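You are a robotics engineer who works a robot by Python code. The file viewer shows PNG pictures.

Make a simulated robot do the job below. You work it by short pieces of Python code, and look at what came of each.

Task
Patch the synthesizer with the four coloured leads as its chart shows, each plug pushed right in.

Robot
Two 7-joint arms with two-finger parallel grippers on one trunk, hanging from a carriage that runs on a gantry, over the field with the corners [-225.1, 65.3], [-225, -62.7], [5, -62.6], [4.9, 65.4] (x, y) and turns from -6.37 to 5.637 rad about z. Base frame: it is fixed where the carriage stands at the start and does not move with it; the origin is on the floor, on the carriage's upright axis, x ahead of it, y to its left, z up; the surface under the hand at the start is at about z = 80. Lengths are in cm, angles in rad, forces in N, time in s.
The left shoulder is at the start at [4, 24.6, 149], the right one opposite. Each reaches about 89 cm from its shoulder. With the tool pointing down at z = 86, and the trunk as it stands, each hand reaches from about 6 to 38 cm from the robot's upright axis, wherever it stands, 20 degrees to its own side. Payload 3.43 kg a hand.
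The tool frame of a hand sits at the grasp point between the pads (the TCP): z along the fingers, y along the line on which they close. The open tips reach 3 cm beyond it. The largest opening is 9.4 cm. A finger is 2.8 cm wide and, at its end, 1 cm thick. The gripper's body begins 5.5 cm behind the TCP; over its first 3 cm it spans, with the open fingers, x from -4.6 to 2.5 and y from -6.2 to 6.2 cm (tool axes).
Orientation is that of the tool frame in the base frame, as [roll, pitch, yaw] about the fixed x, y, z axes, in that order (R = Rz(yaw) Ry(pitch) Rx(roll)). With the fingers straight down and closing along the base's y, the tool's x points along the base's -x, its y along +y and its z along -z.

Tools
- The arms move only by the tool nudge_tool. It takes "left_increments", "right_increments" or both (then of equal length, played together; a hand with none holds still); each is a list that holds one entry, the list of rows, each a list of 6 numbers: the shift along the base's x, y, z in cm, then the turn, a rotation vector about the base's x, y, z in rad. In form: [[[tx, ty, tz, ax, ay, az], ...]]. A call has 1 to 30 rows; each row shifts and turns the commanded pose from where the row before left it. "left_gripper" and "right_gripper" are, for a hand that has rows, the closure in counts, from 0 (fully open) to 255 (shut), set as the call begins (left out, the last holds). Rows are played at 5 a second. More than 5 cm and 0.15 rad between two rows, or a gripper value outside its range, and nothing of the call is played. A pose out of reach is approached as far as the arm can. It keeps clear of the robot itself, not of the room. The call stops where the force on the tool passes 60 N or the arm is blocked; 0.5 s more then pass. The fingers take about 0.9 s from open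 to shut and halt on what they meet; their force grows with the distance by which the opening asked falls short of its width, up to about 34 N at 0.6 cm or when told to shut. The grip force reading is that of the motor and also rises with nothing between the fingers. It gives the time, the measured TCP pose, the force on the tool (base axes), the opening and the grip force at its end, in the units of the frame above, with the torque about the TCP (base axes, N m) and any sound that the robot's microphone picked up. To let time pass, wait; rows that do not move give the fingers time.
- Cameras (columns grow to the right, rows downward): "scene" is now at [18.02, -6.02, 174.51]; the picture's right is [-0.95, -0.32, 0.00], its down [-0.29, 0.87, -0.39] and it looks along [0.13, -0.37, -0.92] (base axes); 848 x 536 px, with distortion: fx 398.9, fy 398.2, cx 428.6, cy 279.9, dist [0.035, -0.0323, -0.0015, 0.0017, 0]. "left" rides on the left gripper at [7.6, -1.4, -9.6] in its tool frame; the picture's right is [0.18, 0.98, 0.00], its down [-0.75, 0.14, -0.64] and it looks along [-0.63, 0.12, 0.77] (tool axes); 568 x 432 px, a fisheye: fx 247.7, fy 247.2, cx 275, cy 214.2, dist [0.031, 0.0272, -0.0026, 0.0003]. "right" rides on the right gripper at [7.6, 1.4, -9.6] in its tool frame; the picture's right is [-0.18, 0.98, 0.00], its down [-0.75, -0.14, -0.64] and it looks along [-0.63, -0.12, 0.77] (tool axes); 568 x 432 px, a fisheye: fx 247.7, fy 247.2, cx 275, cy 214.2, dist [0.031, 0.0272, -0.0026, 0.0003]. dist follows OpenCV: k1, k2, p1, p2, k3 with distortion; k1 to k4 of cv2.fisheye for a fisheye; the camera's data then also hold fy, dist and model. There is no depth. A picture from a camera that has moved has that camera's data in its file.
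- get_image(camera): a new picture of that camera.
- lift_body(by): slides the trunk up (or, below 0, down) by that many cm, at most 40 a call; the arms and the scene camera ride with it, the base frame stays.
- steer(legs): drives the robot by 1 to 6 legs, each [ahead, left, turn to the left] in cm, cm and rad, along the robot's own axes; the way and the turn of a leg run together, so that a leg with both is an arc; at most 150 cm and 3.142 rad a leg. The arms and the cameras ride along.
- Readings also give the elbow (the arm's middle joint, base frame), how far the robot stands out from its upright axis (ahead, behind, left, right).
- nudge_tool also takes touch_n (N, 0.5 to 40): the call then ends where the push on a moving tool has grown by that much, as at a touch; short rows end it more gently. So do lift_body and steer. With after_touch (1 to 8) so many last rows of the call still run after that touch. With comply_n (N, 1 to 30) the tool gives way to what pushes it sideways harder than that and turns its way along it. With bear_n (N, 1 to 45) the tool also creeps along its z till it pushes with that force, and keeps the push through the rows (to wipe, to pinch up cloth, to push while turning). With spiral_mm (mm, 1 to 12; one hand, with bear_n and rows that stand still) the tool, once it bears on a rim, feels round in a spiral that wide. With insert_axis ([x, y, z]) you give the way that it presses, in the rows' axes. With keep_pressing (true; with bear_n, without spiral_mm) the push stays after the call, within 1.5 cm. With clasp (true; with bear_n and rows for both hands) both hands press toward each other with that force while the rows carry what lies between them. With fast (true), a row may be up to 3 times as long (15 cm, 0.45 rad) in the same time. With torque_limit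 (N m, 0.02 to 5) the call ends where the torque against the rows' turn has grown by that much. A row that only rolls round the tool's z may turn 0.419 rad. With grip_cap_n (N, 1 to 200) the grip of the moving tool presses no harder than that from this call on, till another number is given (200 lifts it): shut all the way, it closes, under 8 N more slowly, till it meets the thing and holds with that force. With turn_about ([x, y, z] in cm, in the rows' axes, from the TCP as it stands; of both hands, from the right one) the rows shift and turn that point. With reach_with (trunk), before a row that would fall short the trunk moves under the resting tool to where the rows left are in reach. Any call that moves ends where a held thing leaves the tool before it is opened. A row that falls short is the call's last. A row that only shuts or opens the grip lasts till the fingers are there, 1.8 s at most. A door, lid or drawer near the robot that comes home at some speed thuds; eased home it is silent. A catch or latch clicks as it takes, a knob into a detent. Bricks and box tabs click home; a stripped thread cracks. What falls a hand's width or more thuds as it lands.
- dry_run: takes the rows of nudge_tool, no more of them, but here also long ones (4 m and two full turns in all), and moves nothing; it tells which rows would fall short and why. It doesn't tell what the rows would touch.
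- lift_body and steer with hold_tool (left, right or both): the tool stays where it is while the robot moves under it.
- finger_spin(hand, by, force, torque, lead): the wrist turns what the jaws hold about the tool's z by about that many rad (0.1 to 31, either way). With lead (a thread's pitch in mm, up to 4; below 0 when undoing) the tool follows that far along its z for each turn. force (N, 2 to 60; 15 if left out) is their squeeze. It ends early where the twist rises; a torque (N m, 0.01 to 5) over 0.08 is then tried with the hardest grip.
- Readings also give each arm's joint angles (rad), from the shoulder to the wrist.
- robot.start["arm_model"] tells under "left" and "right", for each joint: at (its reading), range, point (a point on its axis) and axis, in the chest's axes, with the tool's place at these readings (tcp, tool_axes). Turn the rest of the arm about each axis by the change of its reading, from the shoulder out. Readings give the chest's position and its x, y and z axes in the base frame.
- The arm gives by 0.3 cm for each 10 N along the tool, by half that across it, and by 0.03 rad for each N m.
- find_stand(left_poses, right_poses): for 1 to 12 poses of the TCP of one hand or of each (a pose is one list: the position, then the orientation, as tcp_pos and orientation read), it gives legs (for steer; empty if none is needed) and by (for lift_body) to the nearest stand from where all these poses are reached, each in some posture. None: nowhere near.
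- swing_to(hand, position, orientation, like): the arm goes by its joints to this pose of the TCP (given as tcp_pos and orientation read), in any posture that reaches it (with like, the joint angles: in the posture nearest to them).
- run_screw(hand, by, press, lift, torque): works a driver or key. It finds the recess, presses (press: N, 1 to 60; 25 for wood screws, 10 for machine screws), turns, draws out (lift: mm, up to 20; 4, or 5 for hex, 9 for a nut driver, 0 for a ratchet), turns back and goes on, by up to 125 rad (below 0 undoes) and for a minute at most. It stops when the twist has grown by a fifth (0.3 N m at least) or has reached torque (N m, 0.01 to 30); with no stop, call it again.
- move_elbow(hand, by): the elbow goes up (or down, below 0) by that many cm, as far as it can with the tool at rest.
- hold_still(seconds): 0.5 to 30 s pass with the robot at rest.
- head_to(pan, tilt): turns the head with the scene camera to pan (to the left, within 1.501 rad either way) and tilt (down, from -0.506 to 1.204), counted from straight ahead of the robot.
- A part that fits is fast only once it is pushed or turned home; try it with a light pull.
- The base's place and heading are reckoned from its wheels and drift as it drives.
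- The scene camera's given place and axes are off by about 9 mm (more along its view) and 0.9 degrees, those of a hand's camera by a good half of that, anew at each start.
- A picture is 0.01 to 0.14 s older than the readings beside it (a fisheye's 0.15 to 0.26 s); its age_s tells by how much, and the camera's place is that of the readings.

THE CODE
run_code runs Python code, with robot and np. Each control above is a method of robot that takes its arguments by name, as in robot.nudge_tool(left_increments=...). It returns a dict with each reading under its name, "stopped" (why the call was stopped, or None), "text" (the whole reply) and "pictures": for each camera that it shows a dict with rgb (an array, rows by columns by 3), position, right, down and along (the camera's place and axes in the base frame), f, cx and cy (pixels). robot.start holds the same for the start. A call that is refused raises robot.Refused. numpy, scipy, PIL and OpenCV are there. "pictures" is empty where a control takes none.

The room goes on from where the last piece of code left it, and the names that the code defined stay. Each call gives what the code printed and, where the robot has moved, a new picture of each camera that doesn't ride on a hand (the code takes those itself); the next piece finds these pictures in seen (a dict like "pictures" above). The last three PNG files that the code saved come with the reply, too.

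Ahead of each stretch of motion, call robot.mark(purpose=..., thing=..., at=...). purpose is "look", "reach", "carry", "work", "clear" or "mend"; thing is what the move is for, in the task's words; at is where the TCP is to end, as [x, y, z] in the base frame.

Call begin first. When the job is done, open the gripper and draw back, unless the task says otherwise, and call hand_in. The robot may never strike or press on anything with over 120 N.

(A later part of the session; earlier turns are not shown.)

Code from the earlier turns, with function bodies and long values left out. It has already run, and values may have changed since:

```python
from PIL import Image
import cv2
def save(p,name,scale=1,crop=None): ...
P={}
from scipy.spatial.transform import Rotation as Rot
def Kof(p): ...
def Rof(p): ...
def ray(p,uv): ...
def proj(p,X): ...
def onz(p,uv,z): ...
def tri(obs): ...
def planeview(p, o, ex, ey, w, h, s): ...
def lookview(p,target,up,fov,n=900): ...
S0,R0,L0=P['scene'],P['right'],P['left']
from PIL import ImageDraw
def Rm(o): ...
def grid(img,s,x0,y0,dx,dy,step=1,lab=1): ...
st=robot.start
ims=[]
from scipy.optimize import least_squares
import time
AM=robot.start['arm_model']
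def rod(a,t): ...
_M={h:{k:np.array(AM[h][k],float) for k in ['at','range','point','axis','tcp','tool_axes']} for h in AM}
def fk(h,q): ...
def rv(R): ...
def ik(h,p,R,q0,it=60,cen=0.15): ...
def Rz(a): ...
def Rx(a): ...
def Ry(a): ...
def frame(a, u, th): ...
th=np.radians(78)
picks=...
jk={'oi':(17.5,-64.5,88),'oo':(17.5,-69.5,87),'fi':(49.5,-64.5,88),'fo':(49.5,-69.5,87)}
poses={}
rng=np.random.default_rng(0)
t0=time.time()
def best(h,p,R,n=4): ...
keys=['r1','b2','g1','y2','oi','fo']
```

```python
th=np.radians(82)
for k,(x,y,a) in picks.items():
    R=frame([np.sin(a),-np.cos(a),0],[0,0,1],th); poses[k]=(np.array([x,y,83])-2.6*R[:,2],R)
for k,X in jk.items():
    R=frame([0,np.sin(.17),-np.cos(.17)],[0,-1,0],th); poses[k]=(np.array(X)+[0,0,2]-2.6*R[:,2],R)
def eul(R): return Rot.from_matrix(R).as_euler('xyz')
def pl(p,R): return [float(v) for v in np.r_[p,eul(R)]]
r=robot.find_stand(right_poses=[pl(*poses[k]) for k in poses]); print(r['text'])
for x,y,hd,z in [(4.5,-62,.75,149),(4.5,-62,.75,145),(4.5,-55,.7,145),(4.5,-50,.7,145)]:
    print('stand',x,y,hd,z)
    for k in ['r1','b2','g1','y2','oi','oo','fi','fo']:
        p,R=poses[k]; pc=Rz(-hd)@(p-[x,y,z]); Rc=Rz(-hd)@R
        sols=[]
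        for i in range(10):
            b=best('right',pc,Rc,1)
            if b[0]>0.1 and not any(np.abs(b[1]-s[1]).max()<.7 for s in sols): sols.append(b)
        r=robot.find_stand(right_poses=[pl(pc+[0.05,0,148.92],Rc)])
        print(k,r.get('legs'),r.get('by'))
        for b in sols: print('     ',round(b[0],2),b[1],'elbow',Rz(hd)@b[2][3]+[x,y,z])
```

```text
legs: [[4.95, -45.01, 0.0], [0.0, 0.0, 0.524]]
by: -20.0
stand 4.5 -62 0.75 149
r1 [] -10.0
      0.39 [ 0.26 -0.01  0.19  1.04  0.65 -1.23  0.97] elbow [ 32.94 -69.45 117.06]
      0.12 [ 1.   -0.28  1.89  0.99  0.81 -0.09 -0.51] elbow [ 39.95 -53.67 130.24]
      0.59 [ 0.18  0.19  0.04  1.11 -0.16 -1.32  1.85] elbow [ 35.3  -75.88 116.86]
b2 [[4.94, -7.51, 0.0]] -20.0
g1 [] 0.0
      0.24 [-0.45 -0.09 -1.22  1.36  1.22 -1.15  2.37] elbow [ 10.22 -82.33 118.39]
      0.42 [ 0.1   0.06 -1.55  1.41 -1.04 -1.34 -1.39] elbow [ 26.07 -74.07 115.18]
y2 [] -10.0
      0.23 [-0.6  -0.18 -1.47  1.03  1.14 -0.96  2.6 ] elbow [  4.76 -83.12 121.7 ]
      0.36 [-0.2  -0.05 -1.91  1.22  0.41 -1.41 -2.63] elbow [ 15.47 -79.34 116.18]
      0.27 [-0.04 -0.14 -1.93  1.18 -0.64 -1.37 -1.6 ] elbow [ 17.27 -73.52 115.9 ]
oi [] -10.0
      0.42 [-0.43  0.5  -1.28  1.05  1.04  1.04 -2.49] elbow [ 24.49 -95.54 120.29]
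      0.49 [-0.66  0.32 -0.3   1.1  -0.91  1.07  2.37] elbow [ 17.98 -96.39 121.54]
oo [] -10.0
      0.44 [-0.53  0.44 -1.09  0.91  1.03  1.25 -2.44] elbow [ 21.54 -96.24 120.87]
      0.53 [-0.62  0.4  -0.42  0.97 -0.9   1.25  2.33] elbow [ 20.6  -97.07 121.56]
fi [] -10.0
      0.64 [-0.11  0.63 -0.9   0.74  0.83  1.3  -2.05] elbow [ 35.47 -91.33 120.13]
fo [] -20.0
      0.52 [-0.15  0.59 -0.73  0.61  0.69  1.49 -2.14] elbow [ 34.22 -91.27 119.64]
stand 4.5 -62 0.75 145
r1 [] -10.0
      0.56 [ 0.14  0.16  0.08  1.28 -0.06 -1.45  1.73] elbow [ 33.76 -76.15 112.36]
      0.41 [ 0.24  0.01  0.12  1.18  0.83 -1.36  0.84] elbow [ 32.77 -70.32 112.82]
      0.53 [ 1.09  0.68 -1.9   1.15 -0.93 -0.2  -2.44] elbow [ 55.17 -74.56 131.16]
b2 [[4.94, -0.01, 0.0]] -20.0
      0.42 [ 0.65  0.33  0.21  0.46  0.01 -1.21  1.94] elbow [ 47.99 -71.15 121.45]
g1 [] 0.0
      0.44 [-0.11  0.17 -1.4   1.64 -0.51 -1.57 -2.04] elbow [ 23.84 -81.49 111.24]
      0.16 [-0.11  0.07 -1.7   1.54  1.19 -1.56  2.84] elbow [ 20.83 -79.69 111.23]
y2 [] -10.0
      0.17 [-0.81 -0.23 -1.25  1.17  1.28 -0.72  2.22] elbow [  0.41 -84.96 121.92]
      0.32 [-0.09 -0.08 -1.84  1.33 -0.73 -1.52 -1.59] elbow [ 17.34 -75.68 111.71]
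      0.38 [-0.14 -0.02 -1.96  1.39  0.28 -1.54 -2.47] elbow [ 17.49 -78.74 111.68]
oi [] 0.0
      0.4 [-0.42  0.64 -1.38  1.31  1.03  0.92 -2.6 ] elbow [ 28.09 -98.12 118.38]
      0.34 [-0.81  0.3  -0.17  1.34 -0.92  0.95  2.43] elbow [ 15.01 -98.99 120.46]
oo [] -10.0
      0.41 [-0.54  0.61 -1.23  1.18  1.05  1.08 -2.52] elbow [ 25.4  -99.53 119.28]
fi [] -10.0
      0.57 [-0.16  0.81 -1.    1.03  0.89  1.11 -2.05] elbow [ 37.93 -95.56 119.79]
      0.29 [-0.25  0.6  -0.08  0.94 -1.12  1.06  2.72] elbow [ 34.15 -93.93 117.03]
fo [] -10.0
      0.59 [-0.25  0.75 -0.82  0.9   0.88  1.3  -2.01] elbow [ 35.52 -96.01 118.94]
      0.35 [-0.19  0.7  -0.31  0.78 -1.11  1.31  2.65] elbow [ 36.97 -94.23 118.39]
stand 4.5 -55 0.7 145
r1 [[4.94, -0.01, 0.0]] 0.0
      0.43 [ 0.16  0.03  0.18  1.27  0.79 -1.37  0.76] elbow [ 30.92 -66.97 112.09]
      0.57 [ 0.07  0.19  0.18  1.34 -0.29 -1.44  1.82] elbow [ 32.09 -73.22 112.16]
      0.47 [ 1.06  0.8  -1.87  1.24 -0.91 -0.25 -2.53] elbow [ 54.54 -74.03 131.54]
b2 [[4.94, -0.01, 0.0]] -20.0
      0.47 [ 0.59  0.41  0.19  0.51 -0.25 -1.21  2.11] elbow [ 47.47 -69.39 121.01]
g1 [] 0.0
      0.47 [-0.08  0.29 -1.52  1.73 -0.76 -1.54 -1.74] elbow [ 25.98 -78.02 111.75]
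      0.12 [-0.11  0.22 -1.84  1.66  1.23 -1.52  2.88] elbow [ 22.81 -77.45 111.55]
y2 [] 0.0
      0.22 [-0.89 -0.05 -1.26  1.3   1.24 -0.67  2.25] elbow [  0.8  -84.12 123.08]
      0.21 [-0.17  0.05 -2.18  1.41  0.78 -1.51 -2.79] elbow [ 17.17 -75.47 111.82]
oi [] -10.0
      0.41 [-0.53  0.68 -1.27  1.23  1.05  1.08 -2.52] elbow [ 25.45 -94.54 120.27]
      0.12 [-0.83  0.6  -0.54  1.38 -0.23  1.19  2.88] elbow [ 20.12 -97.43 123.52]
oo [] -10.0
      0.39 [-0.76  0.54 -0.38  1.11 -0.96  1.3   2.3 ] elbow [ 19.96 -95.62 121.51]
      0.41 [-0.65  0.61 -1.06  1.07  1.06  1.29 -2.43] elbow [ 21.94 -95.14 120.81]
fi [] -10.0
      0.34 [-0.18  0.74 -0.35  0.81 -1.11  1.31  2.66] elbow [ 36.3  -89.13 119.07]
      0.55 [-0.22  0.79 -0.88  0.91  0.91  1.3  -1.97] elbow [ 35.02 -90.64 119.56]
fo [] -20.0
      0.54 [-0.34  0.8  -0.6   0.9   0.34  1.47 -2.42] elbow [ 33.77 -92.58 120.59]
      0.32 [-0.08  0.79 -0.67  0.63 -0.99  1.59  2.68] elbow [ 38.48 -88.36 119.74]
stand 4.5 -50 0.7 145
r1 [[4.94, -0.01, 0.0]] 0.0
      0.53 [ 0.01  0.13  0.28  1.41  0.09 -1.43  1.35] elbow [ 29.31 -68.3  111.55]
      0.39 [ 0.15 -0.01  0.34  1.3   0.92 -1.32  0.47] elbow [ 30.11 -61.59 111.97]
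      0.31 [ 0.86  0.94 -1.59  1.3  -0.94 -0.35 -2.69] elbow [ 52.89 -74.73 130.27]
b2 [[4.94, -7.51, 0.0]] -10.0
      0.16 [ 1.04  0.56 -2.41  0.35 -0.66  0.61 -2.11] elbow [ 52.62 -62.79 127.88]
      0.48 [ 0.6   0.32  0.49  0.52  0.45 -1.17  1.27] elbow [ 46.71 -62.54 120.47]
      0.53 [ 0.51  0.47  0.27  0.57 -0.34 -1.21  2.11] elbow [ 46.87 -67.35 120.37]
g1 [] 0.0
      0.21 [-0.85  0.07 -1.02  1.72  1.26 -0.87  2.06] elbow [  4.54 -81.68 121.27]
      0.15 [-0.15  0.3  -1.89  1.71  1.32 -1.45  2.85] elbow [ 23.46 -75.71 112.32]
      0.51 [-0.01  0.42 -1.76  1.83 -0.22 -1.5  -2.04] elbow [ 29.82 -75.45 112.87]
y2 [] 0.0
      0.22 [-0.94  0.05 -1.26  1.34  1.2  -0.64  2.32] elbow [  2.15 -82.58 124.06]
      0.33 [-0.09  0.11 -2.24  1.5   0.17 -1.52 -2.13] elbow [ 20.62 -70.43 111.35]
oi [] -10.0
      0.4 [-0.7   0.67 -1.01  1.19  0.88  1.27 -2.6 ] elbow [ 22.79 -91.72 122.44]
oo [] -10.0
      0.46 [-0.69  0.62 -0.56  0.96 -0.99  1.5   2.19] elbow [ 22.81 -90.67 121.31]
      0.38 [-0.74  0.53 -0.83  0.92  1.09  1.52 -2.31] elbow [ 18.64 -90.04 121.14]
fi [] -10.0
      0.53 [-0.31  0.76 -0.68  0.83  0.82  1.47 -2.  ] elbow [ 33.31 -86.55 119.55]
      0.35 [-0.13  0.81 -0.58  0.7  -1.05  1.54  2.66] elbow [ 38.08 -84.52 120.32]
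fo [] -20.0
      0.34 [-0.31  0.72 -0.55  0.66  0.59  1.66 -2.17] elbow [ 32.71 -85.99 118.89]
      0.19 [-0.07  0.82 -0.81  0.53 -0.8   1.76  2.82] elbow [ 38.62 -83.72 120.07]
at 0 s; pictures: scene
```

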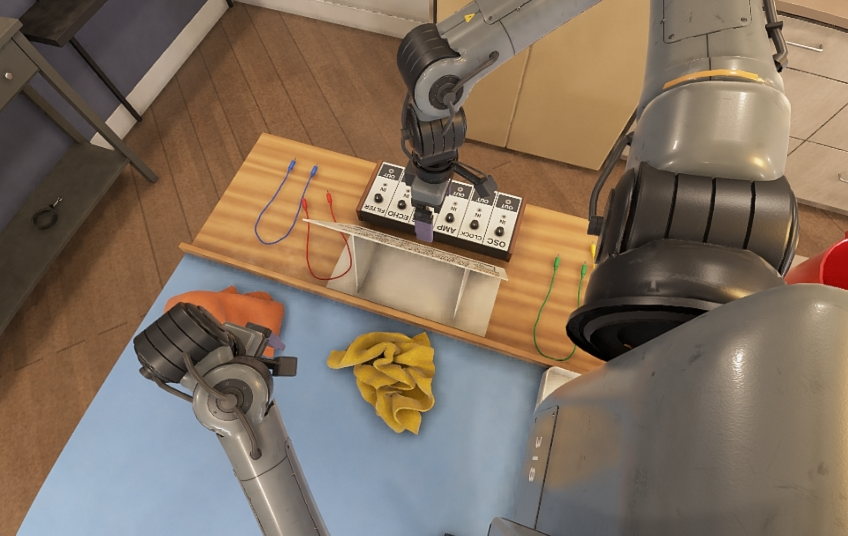

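```python
def longrows(p,R,W):
    rows=[]
    for p2,R2 in W:
        rows.append([float(v) for v in np.r_[p2-p,rv(R2@R.T)]]); p,R=p2,R2
    return rows
p0=np.array(st['right_tcp_pos']);R00=Rm(st['right_orientation'])
def emu(stand,seq):
    x,y,hd,z=stand
    T=lambda p,R:(Rz(-hd)@(p-[x,y,z])+[0.05,0,148.92],Rz(-hd)@R)
    W=[(p0,Rz(2)@R00),(p0,Rz(3.9)@R00)]
    for k in seq:
        p,R=poses[k]; up=np.array([p[0],p[1],98.])
        W+=[T(up,R),T(p,R),T(up,R)]
    r=robot.dry_run(right_increments=[longrows(p0,R00,W)])
    print(stand,seq,r['text'])
    return r
for s in [(4.5,-58,.75,143),(4.5,-58,.75,138)]:
    r=emu(s,['r1','fi','b2','oo'])
    r=emu(s,['oo','y2','fo','g1'])
print(r.keys())
```

```text
(4.5, -58, 0.75, 143) ['r1', 'fi', 'b2', 'oo'] every row is in reach
(4.5, -58, 0.75, 143) ['oo', 'y2', 'fo', 'g1'] right hand would fall short: row 6, 7, 8, 9, 12, 13, 14 (row 6: joint 5, 7 at its end (1 is at the shoulder); short by 23.9 cm and 1.326 rad; another posture of the arm reaches the last pose; with reach_with the robot looks for a place from which the rows are in reach)
(4.5, -58, 0.75, 138) ['r1', 'fi', 'b2', 'oo'] every row is in reach
(4.5, -58, 0.75, 138) ['oo', 'y2', 'fo', 'g1'] right hand would fall short: row 6, 7, 8, 9, 12, 13, 14 (row 6: joint 5, 7 at its end (1 is at the shoulder); short by 26.6 cm and 1.466 rad; the last pose is in reach with the trunk moved by 5.0 cm; with reach_with the robot looks for a place from which the rows are in reach)
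dict_keys(['stopped', 'text', 'right hand would fall short', 'pictures'])
at 0 s; pictures: scene
```

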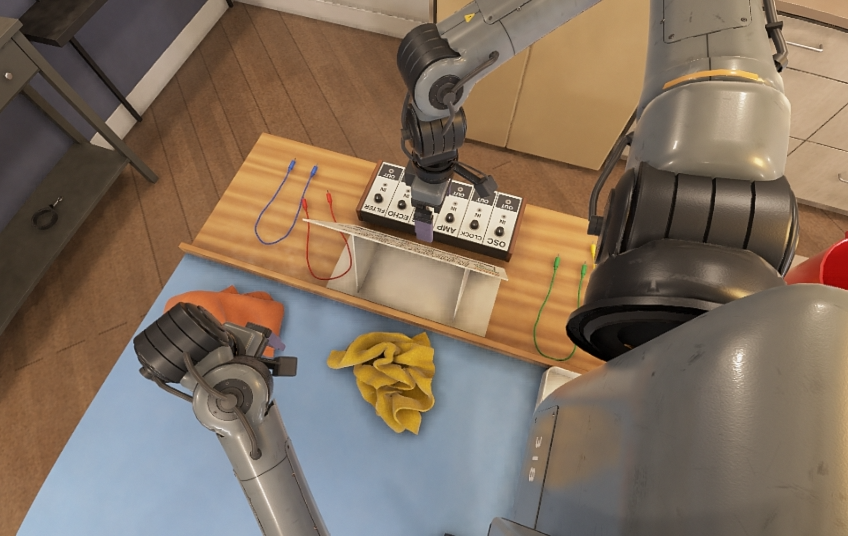

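```python
for k,X in {'si':(36.5,-64.5,88),'so':(36.5,-69.5,87),'co':(24,-69.5,87),'ai':(30,-64.5,88)}.items():
    R=frame([0,np.sin(.17),-np.cos(.17)],[0,-1,0],th); poses[k]=(np.array(X)+[0,0,2]-2.6*R[:,2],R)
def emu(stand,seq):
    x,y,hd,z=stand
    T=lambda p,R:(Rz(-hd)@(p-[x,y,z])+[0.05,0,148.92],Rz(-hd)@R)
    W=[(p0,Rz(2)@R00),(p0,Rz(3.9)@R00)]
    for k in seq:
        p,R=poses[k]; up=np.array([p[0],p[1],96.])
        W+=[T(up,R),T(p,R),T(up,R)]
    try:
        r=robot.dry_run(right_increments=[longrows(p0,R00,W)])
        print(stand,seq,r['text'][:170])
    except Exception as e: print(e)
for s in [(4.5,-50,.6,143),(4.5,-55,.5,141),(4.5,-45,.55,140),(-15,-55,.6,143),(-25,-55,.6,143),(-20,-58,.75,143)]:
    if s[0]>0:
        emu(s,['r1','si','r2','co'])
        emu(s,['so','b1','fi','b2','oo'])
    emu(s,['co','y1','oi','y2','so'])
    emu(s,['oo','g1','ai','g2','fo'])
```

```text
(4.5, -50, 0.6, 143) ['r1', 'si', 'r2', 'co'] every row is in reach
(4.5, -50, 0.6, 143) ['so', 'b1', 'fi', 'b2', 'oo'] right hand would fall short: row 13 (row 13: joint 3 at its end (1 is at the shoulder); short by 0.6 cm and 0.0 rad; another posture of the arm reaches the last pose; wit
(4.5, -50, 0.6, 143) ['co', 'y1', 'oi', 'y2', 'so'] right hand would fall short: row 6, 7, 8, 9, 12, 13, 14, 15 (row 6: joint 3, 7 at its end (1 is at the shoulder); short by 20.4 cm and 1.1 rad; another posture of the arm
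(4.5, -50, 0.6, 143) ['oo', 'g1', 'ai', 'g2', 'fo'] right hand would fall short: row 6, 7, 8, 9, 12, 13, 14, 15 (row 6: joint 3, 7 at its end (1 is at the shoulder); short by 13.4 cm and 1.065 rad; another posture of the a
(4.5, -55, 0.5, 141) ['r1', 'si', 'r2', 'co'] every row is in reach
(4.5, -55, 0.5, 141) ['so', 'b1', 'fi', 'b2', 'oo'] right hand would fall short: row 13, 14 (row 13: joint 3 at its end (1 is at the shoulder); short by 5.8 cm and 0.0 rad; another posture of the arm reaches the last pose;
(4.5, -55, 0.5, 141) ['co', 'y1', 'oi', 'y2', 'so'] right hand would fall short: row 6, 7, 8, 9, 12, 13, 14, 15 (row 6: joint 3, 7 at its end (1 is at the shoulder); short by 22.5 cm and 1.239 rad; another posture of the a
(4.5, -55, 0.5, 141) ['oo', 'g1', 'ai', 'g2', 'fo'] right hand would fall short: row 6, 7, 8, 9, 12, 13, 14, 15 (row 6: joint 3, 7 at its end (1 is at the shoulder); short by 15.2 cm and 1.204 rad; another posture of the a
(4.5, -45, 0.55, 140) ['r1', 'si', 'r2', 'co'] every row is in reach
(4.5, -45, 0.55, 140) ['so', 'b1', 'fi', 'b2', 'oo'] every row is in reach
(4.5, -45, 0.55, 140) ['co', 'y1', 'oi', 'y2', 'so'] right hand would fall short: row 6, 7, 8, 9, 12, 13, 14, 15 (row 6: joint 3, 7 at its end (1 is at the shoulder); short by 21.0 cm and 1.134 rad; another posture of the a
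(4.5, -45, 0.55, 140) ['oo', 'g1', 'ai', 'g2', 'fo'] right hand would fall short: row 6, 7, 8, 9, 12, 13, 14, 15 (row 6: joint 3, 7 at its end (1 is at the shoulder); short by 14.1 cm and 1.117 rad; another posture of the a
(-15, -55, 0.6, 143) ['co', 'y1', 'oi', 'y2', 'so'] right hand would fall short: row 9, 10, 11, 12, 15, 16, 17 (row 9: joint 3 at its end (1 is at the shoulder); short by 20.2 cm and 1.431 rad; another posture of the arm r
(-15, -55, 0.6, 143) ['oo', 'g1', 'ai', 'g2', 'fo'] right hand would fall short: row 12, 16, 17 (row 12: the arm can't take that pose from this posture; short by 7.7 cm and 0.367 rad; another posture of the arm reaches the
(-25, -55, 0.6, 143) ['co', 'y1', 'oi', 'y2', 'so'] right hand would fall short: row 16 (row 16: the arm is stretched; short by 3.1 cm and 0.0 rad; another posture of the arm reaches the last pose; with reach_with the robo
(-25, -55, 0.6, 143) ['oo', 'g1', 'ai', 'g2', 'fo'] right hand would fall short: row 15, 16, 17 (row 15: the arm is stretched; short by 5.6 cm and 0.175 rad; the last pose is in reach with the trunk moved by -25.0 cm; with
(-20, -58, 0.75, 143) ['co', 'y1', 'oi', 'y2', 'so'] right hand would fall short: row 12, 13, 15, 16, 17 (row 12: joint 3, 7 at its end (1 is at the shoulder); short by 11.6 cm and 0.646 rad; another posture of the arm reac
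(-20, -58, 0.75, 143) ['oo', 'g1', 'ai', 'g2', 'fo'] right hand would fall short: row 15, 16, 17 (row 15: the arm is stretched; short by 0.9 cm and 0.035 rad; the last pose is in reach with the trunk moved by -10.0 cm; with
at 0 s; pictures: scene
```

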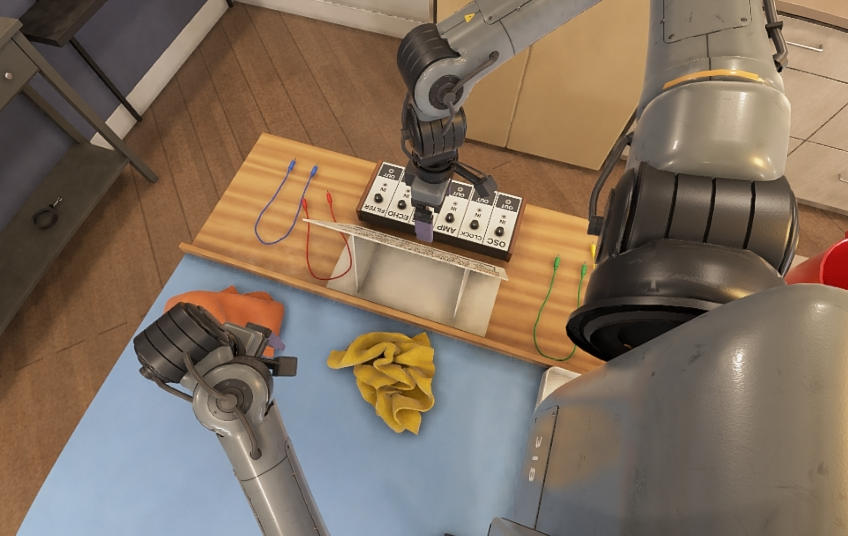

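```python
last=robot.start
def pose(r=None,h='right'):
    r=r or last; return np.array(r[h+'_tcp_pos'],float),Rm(r[h+'_orientation'])
def line(p,R,p2,R2,n):
    return [[float(v) for v in np.r_[(p2-p)/n,rv(R2@R.T)/n]]]*n
def show(r):
    print({k:r.get(k) for k in ['stopped','time_s','right_tcp_pos','right_orientation','right_wrist_force','right_wrist_torque','right_opening','right_grasp_force','right_joint angles','right_elbow']})
    for l in r['text'].split('\n'):
        if not l.startswith(('left_','right_','time_s','trunk','robot x','stands','chest','head')): print('  >',l)
SH={}
def snap(name):
    r=robot.get_image(camera='right'); p=dict(r['pictures']['right']); p['T'],p['R']=pose(); p['base']=last['robot x, y, heading']; SH[name]=p; return p
R0=dict(R0);R0['T'],R0['R']=pose();SH['r0']=R0
pL,RL=pose(h='left')
rl=line(pL,RL,np.array([30,32,119.]),RL,30)
rr=[[7.5/30,-1.5/30,0.5/30,0,0,4.35/30]]*30
d=robot.dry_run(left_increments=[rl],right_increments=[rr]); print(d['text'])
if 'every row' in d['text']:
    robot.mark(purpose='reach',thing='red lead',at=[64,-58,86])
    last=robot.nudge_tool(left_increments=[rl],right_increments=[rr]); print(last['text'])
    R1=snap('r1'); save(R1,'a.png',2)
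    L1=robot.get_image(camera='left')['pictures']['left']; save(L1,'b.png',2)
```

```text
left hand would fall short: row 1, 2, 3, 4, 5, 6, 7, 8, 9, 10, 11, 12, 13, 14, 15, 16, 17, 18, 19, 20, 21, 22, 23, 24, 25, 26, 27, 28, 29, 30 (row 1: the arm would meet the robot's body; short by 1.3 cm and 0.0 rad; another posture of the arm reaches the last pose; with reach_with the robot looks for a place from which the rows are in reach)
at 0 s; pictures: scene
```

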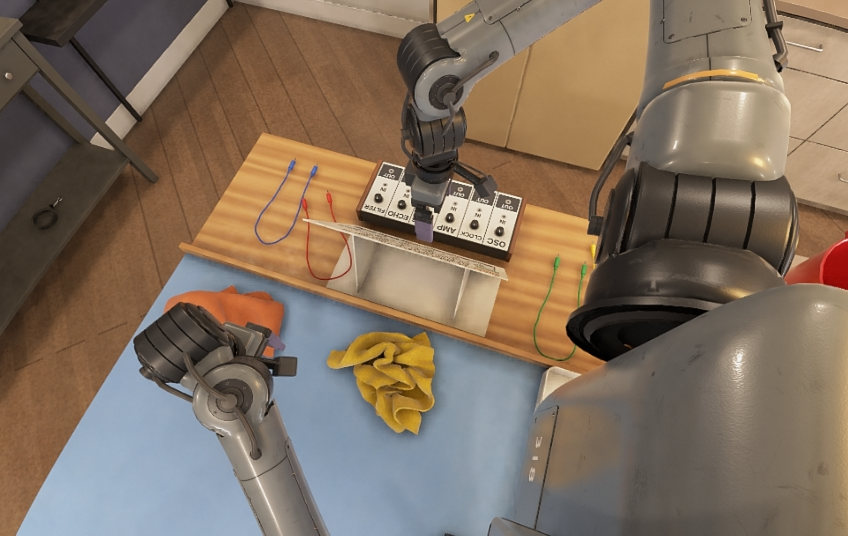

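```python
for tgt,ry in [([42,32,122],-.8),([45,30,120],-.5),([40,35,124],-1.0),([48,30,122],-.8)]:
    rl=line(pL,RL,np.array(tgt,float),Ry(ry)@RL,30)
    d=robot.dry_run(left_increments=[rl],right_increments=[rr]); print(tgt,ry,d['text'][-260:])
    if 'every row' in d['text']: break
if 'every row' in d['text']:
    robot.mark(purpose='reach',thing='red lead',at=[64,-58,86])
    last=robot.nudge_tool(left_increments=[rl],right_increments=[rr]); print(last['text'])
    R1=snap('r1'); save(R1,'a.png',2)
    L1=robot.get_image(camera='left')['pictures']['left']; save(L1,'b.png',2)
```

```text
[42, 32, 122] -0.8 left hand would fall short: row 29 (row 29: the arm would meet the robot's body; short by 0.6 cm and 0.017 rad; another posture of the arm reaches the last pose; with reach_with the robot looks for a place from which the rows are in reach)
[45, 30, 120] -0.5 16, 17, 18, 19, 20, 21, 22, 23, 24, 25, 26, 27, 28, 29, 30 (row 2: the arm would meet the robot's body; short by 0.4 cm and 0.0 rad; another posture of the arm reaches the last pose; with reach_with the robot looks for a place from which the rows are in reach)
[40, 35, 124] -1.0 uld fall short: row 26, 27, 28, 29, 30 (row 26: joint 4, 5 at its end (1 is at the shoulder); short by 1.5 cm and 0.035 rad; the last pose is in reach with the trunk moved by 5.0 cm; with reach_with the robot looks for a place from which the rows are in reach)
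[48, 30, 122] -0.8 every row is in reach
time_s: 6.4
left_tcp_pos: [47.89, 29.56, 121.89]
left_orientation: [3.139, 0.791, 3.135]
left_wrist_force: [0.5, -0.8, 0.1]
left_wrist_torque: [0.02, -0.02, 0.03]
left_opening: 9.41
left_grasp_force: 0.0
left_joint angles: [-0.012, -0.211, 0.161, 2.32, 0.347, -1.492, -0.614]
left_elbow: [6.95, 18.09, 115.65]
left hand out of reach, approached as far as the arm can: row 30 (row 30: the arm would meet the robot's body; short by 0.3 cm and 0.0 rad)
right_tcp_pos: [36.43, -45.09, 115.04]
right_orientation: [-3.142, 0.006, 1.214]
right_wrist_force: [0.2, -0.1, -0.2]
right_wrist_torque: [-0.01, 0.0, -0.02]
right_opening: 9.41
right_grasp_force: 0.0
right_joint angles: [-0.648, 2.304, -0.106, 2.056, -0.565, 0.164, -1.99]
right_elbow: [20.04, -50.13, 165.14]
left joints allow a turn about the tool's z of: [0.0, -4.189]
right joints allow a turn about the tool's z of: [5.061, -1.047]
trunk travel left (down, up): [-64.3, 13.8]
robot x, y, heading: [0.45, 0.03, -0.003]
stands out: [51.0, 9.4, 35.8, 58.0]
chest position: [0.05, -0.01, 148.88]
chest axes: [[1.0, 0.0, 0.0], [0.0, 1.0, -0.0001], [0.0, 0.0001, 1.0]]
head pan, tilt: [-1.248, 1.166]
at 6 s; pictures: scene, a.png, b.png
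```

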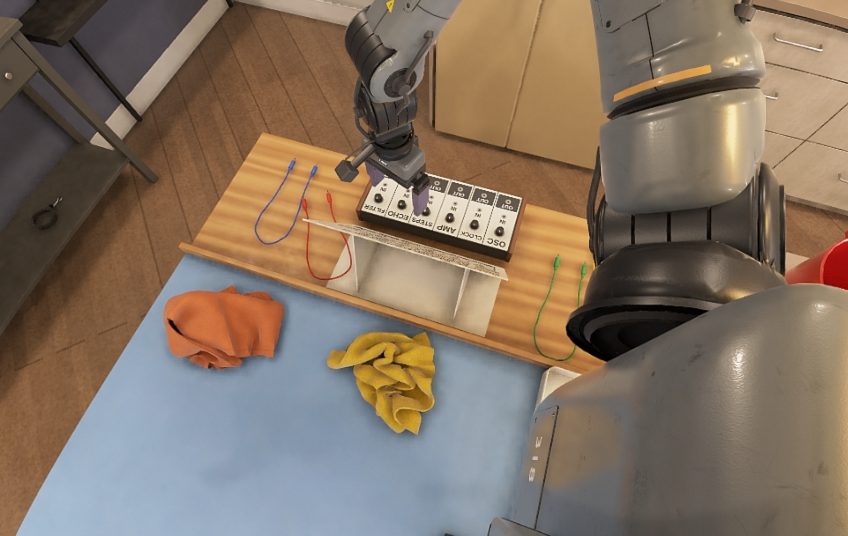

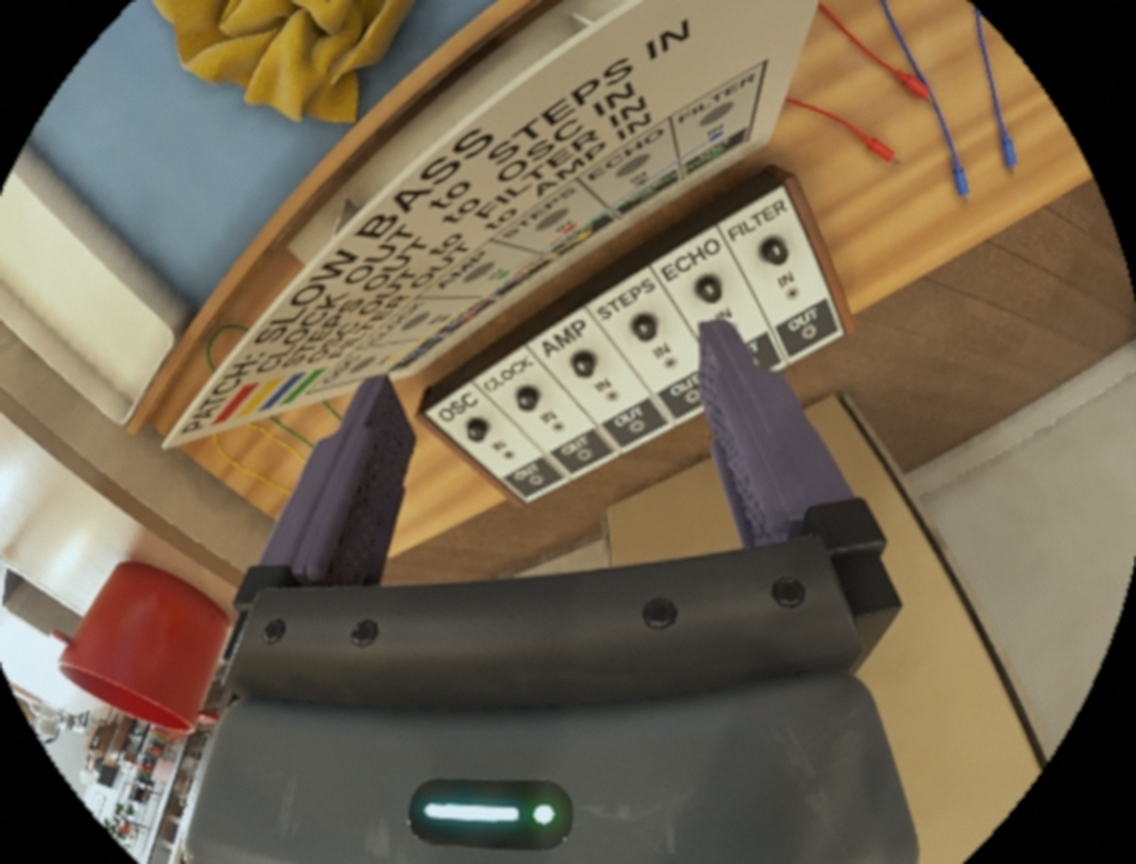

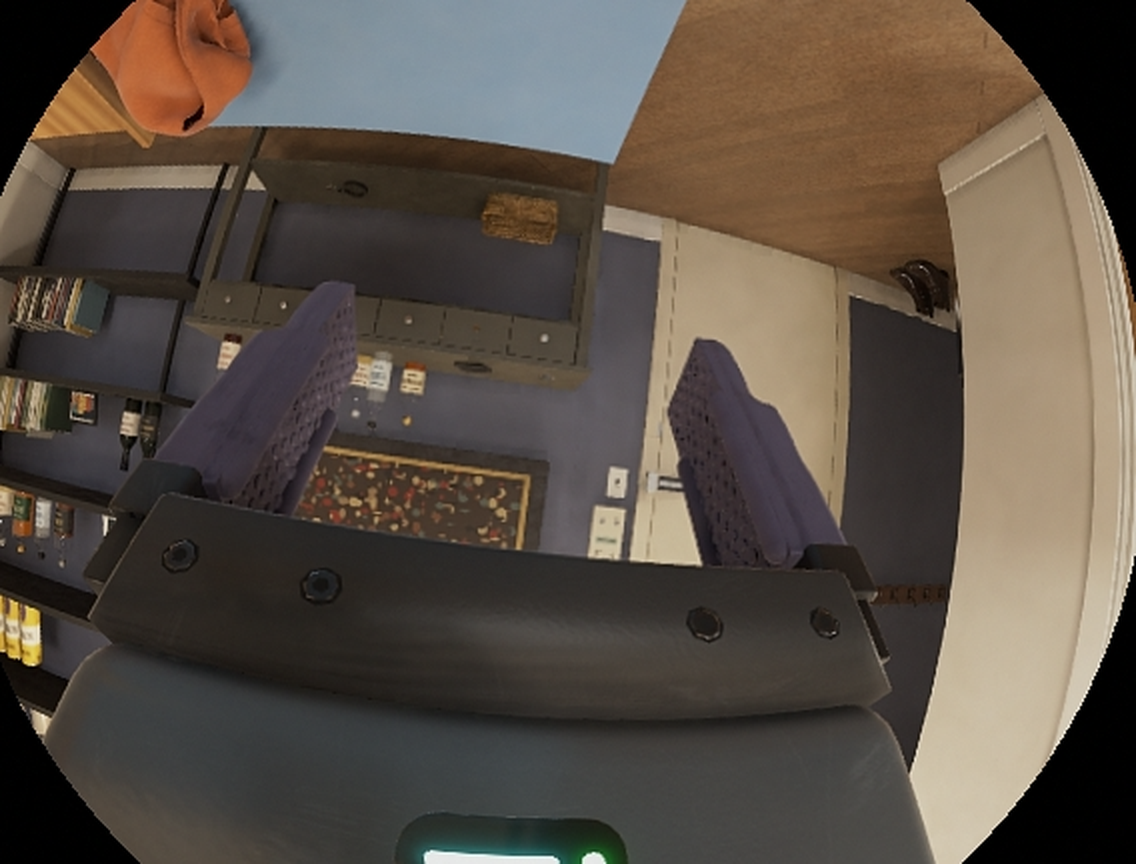

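```python
S1=seen['scene']
p0,R00=pose()
Rh=frame([0,0,-1],[0,-1,0],np.pi/2)
for xy in [(0,0),(8,-5)]:
    W=[(np.array([30,-30,98.]),Rh),(np.array([10,-15,95.]),Rh)]+[(np.array([xy[0],xy[1],z],float),Rh) for z in range(94,134,2)]
    print(robot.dry_run(right_increments=[longrows(p0,R00,W)])['text'])
for z in (75,80,90,100): print(z,onz(R1,[(62,283),(110,300),(31,335),(95,364)],z),onz(S1,[(787,283),(822,265),(847,240)],z))
print('chart corner',tri([(S1,(508,280)),(R1,(82,223))]))
print('bench left',onz(R1,[(90,225),(135,255)],82.5))
print('yellow',onz(R1,[(106,220),(112,230),(145,246),(150,230)],82.5))
save(R1,'a.png',6,(200,70,440,260)); save(R0,'b.png',6,(80,0,260,240)); save(S1,'c.png',8,(350,150,530,270))
```

```text
right hand would fall short: row 1, 2, 3, 4, 5, 6, 7, 8, 9, 10, 11, 12, 13, 14, 15, 16, 17, 18, 19, 20, 21, 22 (row 1: joint 1 at its end (1 is at the shoulder); short by 10.9 cm and 0.75 rad; the last pose is in reach with the trunk moved by 10.0 cm; with reach_with the robot looks for a place from which the rows are in reach)
right hand would fall short: row 1, 2, 3, 4, 5, 6, 7, 8, 9, 10, 11, 12, 13, 14, 15, 17, 18, 19, 20, 21, 22 (row 1: joint 1 at its end (1 is at the shoulder); short by 10.9 cm and 0.75 rad; no clear posture reaches the last pose from here; with reach_with the robot looks for a place from which the rows are in reach)
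75 [[ -96.73  -58.19   75.  ]
 [ -79.12  -80.05   75.  ]
 [-305.94  -85.65   75.  ]
 [-280.34 -162.73   75.  ]] [[-59.58 -75.91  75.  ]
 [-69.   -84.66  75.  ]
 [-76.48 -95.4   75.  ]]
80 [[ -82.98  -56.21   80.  ]
 [ -67.13  -75.88   80.  ]
 [-271.19  -80.92   80.  ]
 [-248.16 -150.26   80.  ]] [[-55.68 -72.4   80.  ]
 [-64.63 -80.71  80.  ]
 [-71.73 -90.9   80.  ]]
90 [[ -55.47  -52.26   90.  ]
 [ -43.17  -67.54   90.  ]
 [-201.7   -71.46   90.  ]
 [-183.8  -125.33   90.  ]] [[-47.87 -65.37  90.  ]
 [-55.88 -72.81  90.  ]
 [-62.23 -81.92  90.  ]]
100 [[ -27.97  -48.31  100.  ]
 [ -19.2   -59.21  100.  ]
 [-132.2   -62.    100.  ]
 [-119.44 -100.4   100.  ]] [[-40.07 -58.35 100.  ]
 [-47.13 -64.9  100.  ]
 [-52.73 -72.93 100.  ]]
chart corner (array([ 13.07, -39.51, 106.96]), [1.2684547131284885, 1.26845471312848])
bench left [[-24.88 -45.7   82.5 ]
 [-21.95 -61.29  82.5 ]]
yellow [[-17.86 -47.63  82.5 ]
 [-19.56 -50.89  82.5 ]
 [-15.31 -60.36  82.5 ]
 [ -8.65 -57.04  82.5 ]]
at 6 s; pictures: scene, a.png, b.png, c.png
```

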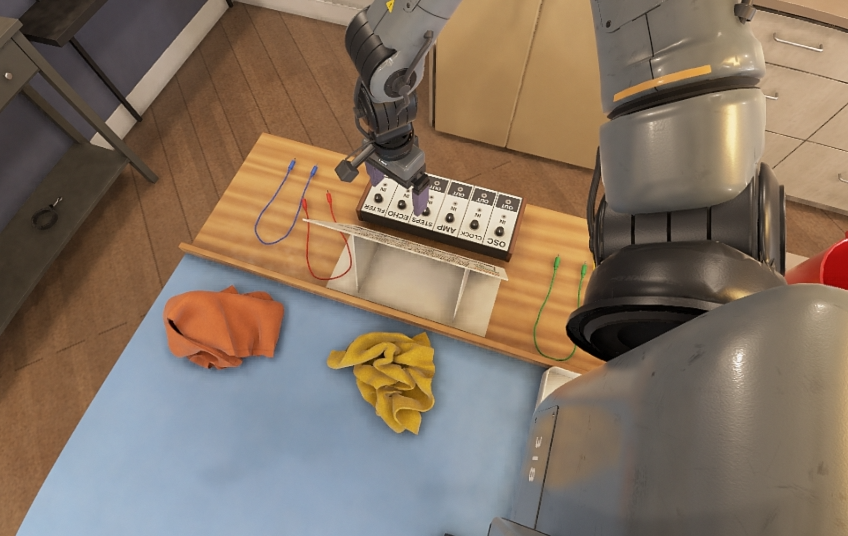

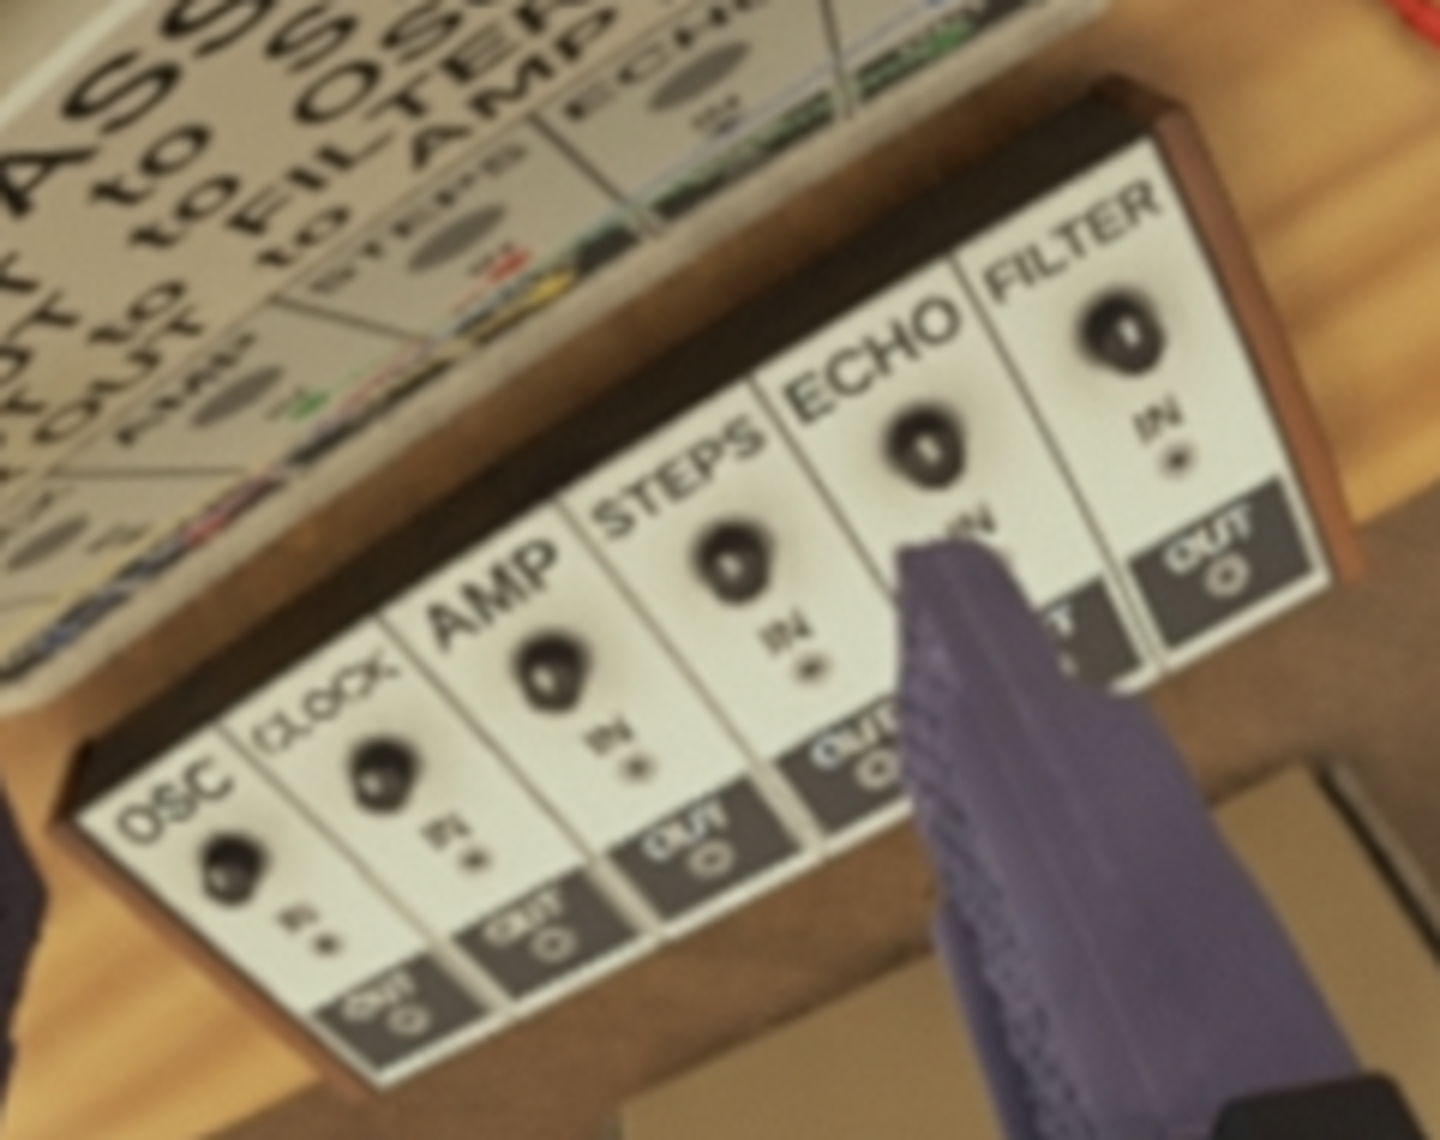

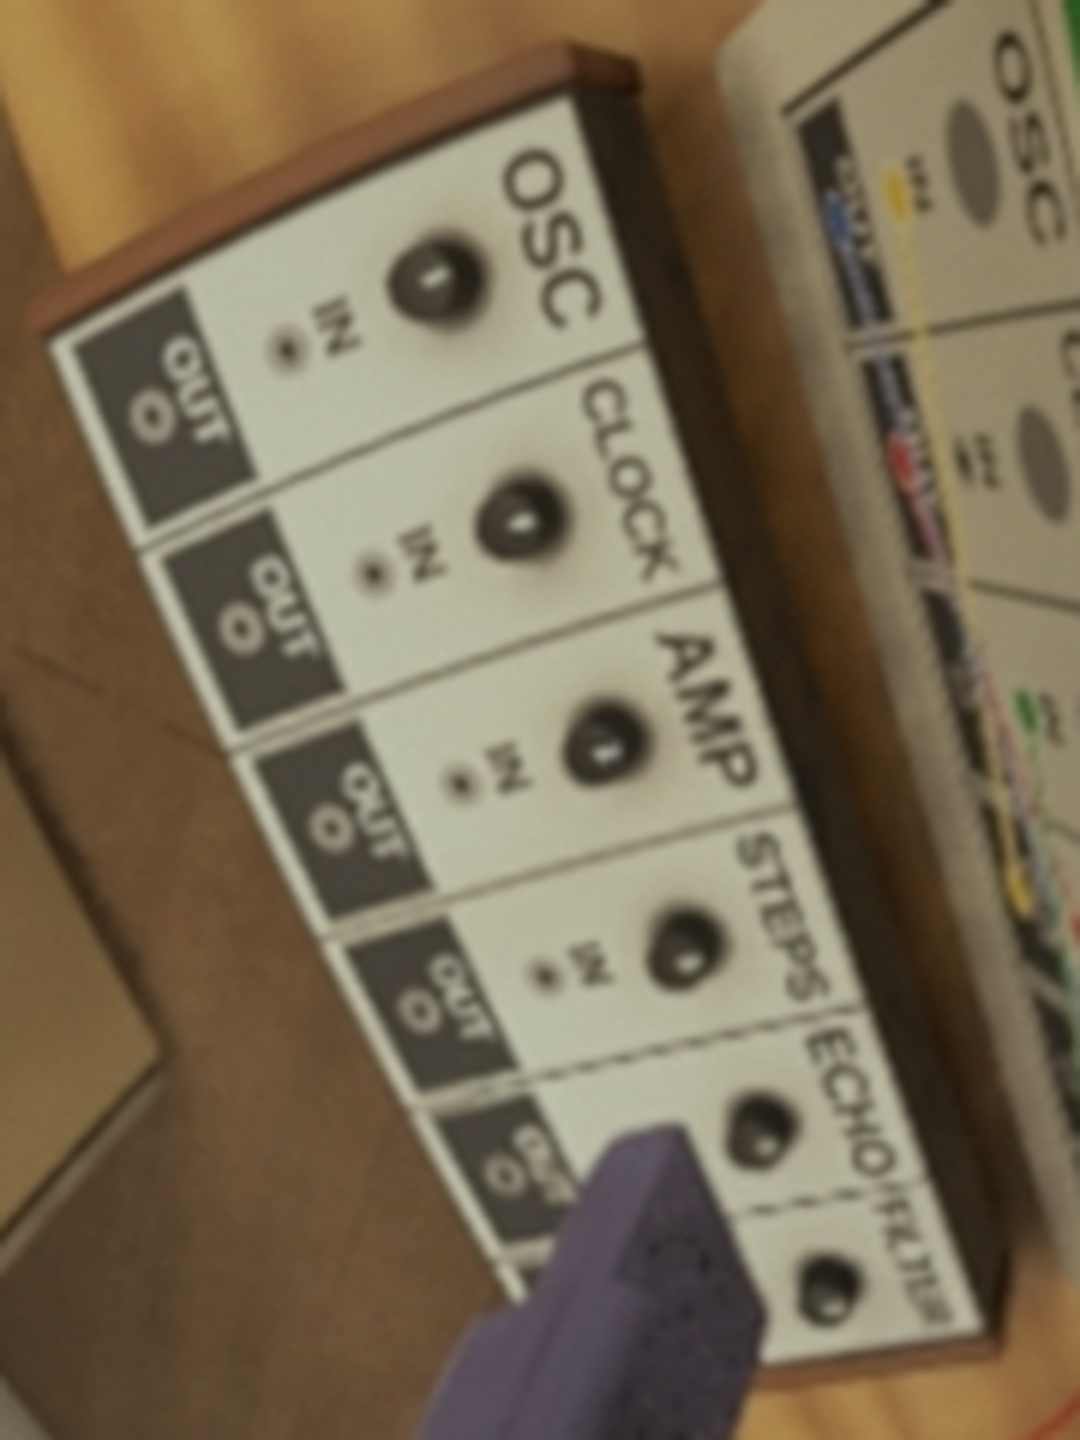

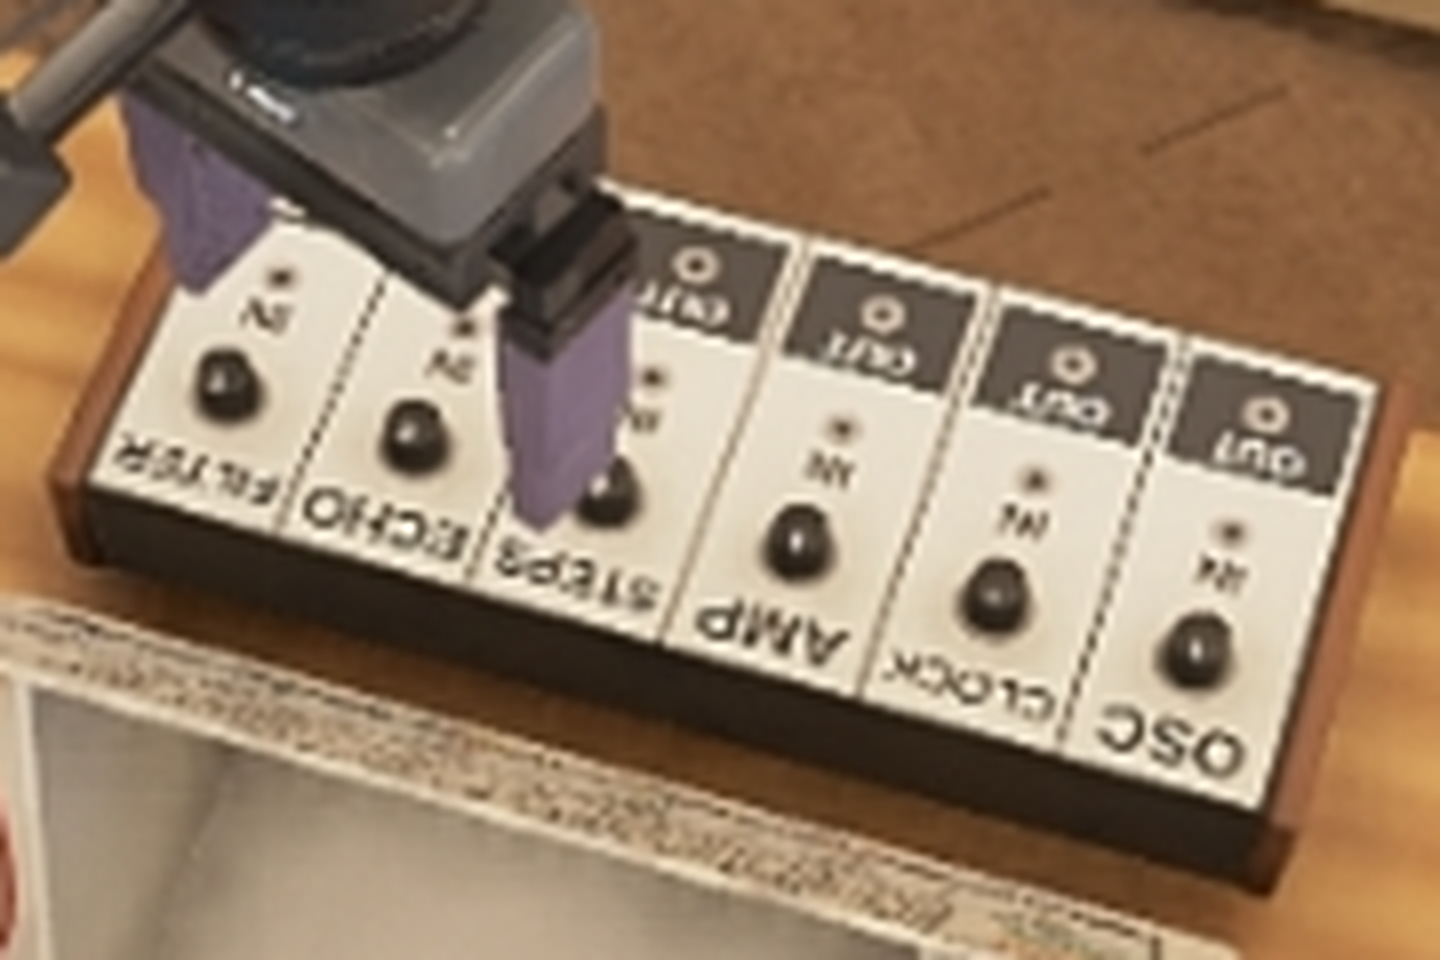

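```python
def cp(uv,s,o): return (np.array(uv,float))/s+np.array(o)-0.5
SH['s1']=dict(S1)
OBS={}
OBS['r1']={k:cp(v,6,(200,70)) for k,v in {('i',0):(325,944),('i',1):(473,859),('i',2):(636,767),('i',3):(811,668),('i',5):(1177,459),('o',0):(408,1019),('o',1):(553,943),('o',2):(711,859),('o',3):(879,769),('o',5):(1227,575),('b',0):(76,819),('b',1):(219,722),('b',2):(381,611),('b',3):(558,498),('b',4):(749,377),('b',5):(950,256),('b',6):(1149,137),('f',0):(384,1090),('f',6):(1333,581)}.items()}
OBS['r0']={k:cp(v,6,(80,0)) for k,v in {('i',0):(288,350),('i',1):(375,573),('i',2):(461,784),('i',3):(546,976),('o',0):(153,417),('o',1):(241,629),('o',2):(331,828),('o',3):(420,1011),('o',4):(505,1175),('b',0):(570,94),('b',1):(648,345),('b',2):(723,583),('b',3):(795,805),('b',4):(863,1005),('b',6):(984,1331),('f',0):(47,343)}.items()}
OBS['s1']={k:cp(v,8,(350,150)) for k,v in {('i',0):(1231,531),('i',1):(1035,479),('i',2):(842,428),('i',3):(652,377),('i',4):(465,327),('i',5):(282,277),('o',0):(1266,414),('o',1):(1073,364),('o',2):(882,314),('o',3):(696,264),('b',0):(1259,809),('b',1):(1057,752),('b',2):(859,698),('b',3):(662,644),('b',6):(88,480),('f',0):(1379,385)}.items()}
FOBS=[((1.4,-4.7,3),cp((683,1127),6,(80,0))),((-1.4,-4.7,3),cp((766,1315),6,(80,0))),((1.4,4.7,3),cp((900,548),6,(200,70)))]
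for k in ('r0','r1'):
    p=SH[k]; print((p['position']-p['T'])@p['R'], rv(p['R'].T@Rof(p))*100)
C0=np.array([7.6,1.4,-9.6]); RC0=SH['r0']['R'].T@Rof(SH['r0'])
u_,_,v_=np.linalg.svd(RC0); RC0=u_@v_
def setcam(p,pos,Rc):
    q=dict(p); q['position']=pos; q['right'],q['down'],q['along']=Rc.T; return q
def toolcam(p,e): return setcam(p,C0+e[:3],Rot.from_rotvec(e[3:6]).as_matrix()@RC0)
def handcam(p,e):
    return setcam(p,p['T']+p['R']@(C0+e[:3]),p['R']@Rot.from_rotvec(e[3:6]).as_matrix()@RC0)
def scenecam(p,e):
    return setcam(p,p['position']+Rof(p)@e[:3],Rof(p)@Rot.from_rotvec(e[3:6]).as_matrix())
def ppt(k,g):
    t,i=k
    if t=='i': return np.array([(i-2.5)*g[0],0,0])
    if t=='o': return np.array([(i-2.5)*g[0],-g[1],0])
    if t=='b': return np.array([(i-3)*g[0],g[2],-g[4]])
    if t=='f': return np.array([(i-3)*g[0],-g[3],-g[4]])
def res(x):
    e,es,pp,g=x[:6],x[6:12],x[12:18],x[18:23]; Rp=Rot.from_rotvec(pp[3:]).as_matrix(); out=[]
    for n,o in OBS.items():
        c=scenecam(SH[n],es) if n[0]=='s' else handcam(SH[n],e)
        X=np.array([ppt(k,g) for k in o])@Rp.T+pp[:3]
        out.append((proj(c,X)-np.array(list(o.values()))).ravel()/.3)
    out.append((proj(toolcam(R0,e),[f[0] for f in FOBS])-np.array([f[1] for f in FOBS])).ravel()/1.5)
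    out+= [e[:3]/.35,e[3:]/.006,es[:3]/.7,es[3:]/.01,[(g[4]-.15)/.15]]
    return np.concatenate(out)
x0=np.r_[np.zeros(12),33,-64,88,.1,0,0,6.4,4.8,10,7,.15]
s=least_squares(res,x0); x=s.x; sd=np.sqrt(np.diag(np.linalg.inv(s.jac.T@s.jac)))
np.set_printoptions(precision=3)
print(x[:6],x[6:12],x[12:18],x[18:],sep='\n'); print(sd); print(np.std(s.fun),s.fun[-19:])
```

```text
[ 7.64  1.42 -9.81] [-50.35 -60.73 167.53]
[ 7.45  1.32 -9.82] [-50.1  -61.06 167.62]
[-0.598 -0.382  0.771 -0.016  0.055  0.017]
[ 0.584  1.969 -7.416 -0.019  0.004 -0.026]
[ 33.751 -68.191  76.975   0.037   0.008   0.039]
[ 7.565  5.702 11.22   8.204 -0.191]
[0.072 0.067 0.107 0.001 0.002 0.005 0.478 0.494 0.522 0.004 0.004 0.004 0.1   0.152 0.317 0.006 0.002 0.005 0.051 0.054 0.088 0.112 0.082]
4.280459399800055 [  0.813  -2.22    2.627   2.377   9.395  -5.131  -1.708  -1.092   2.203  -2.599   9.206   2.87    0.834   2.813 -10.595  -1.862   0.359  -2.562
  -2.27 ]
at 6 s; pictures: none, as the robot has not moved
```

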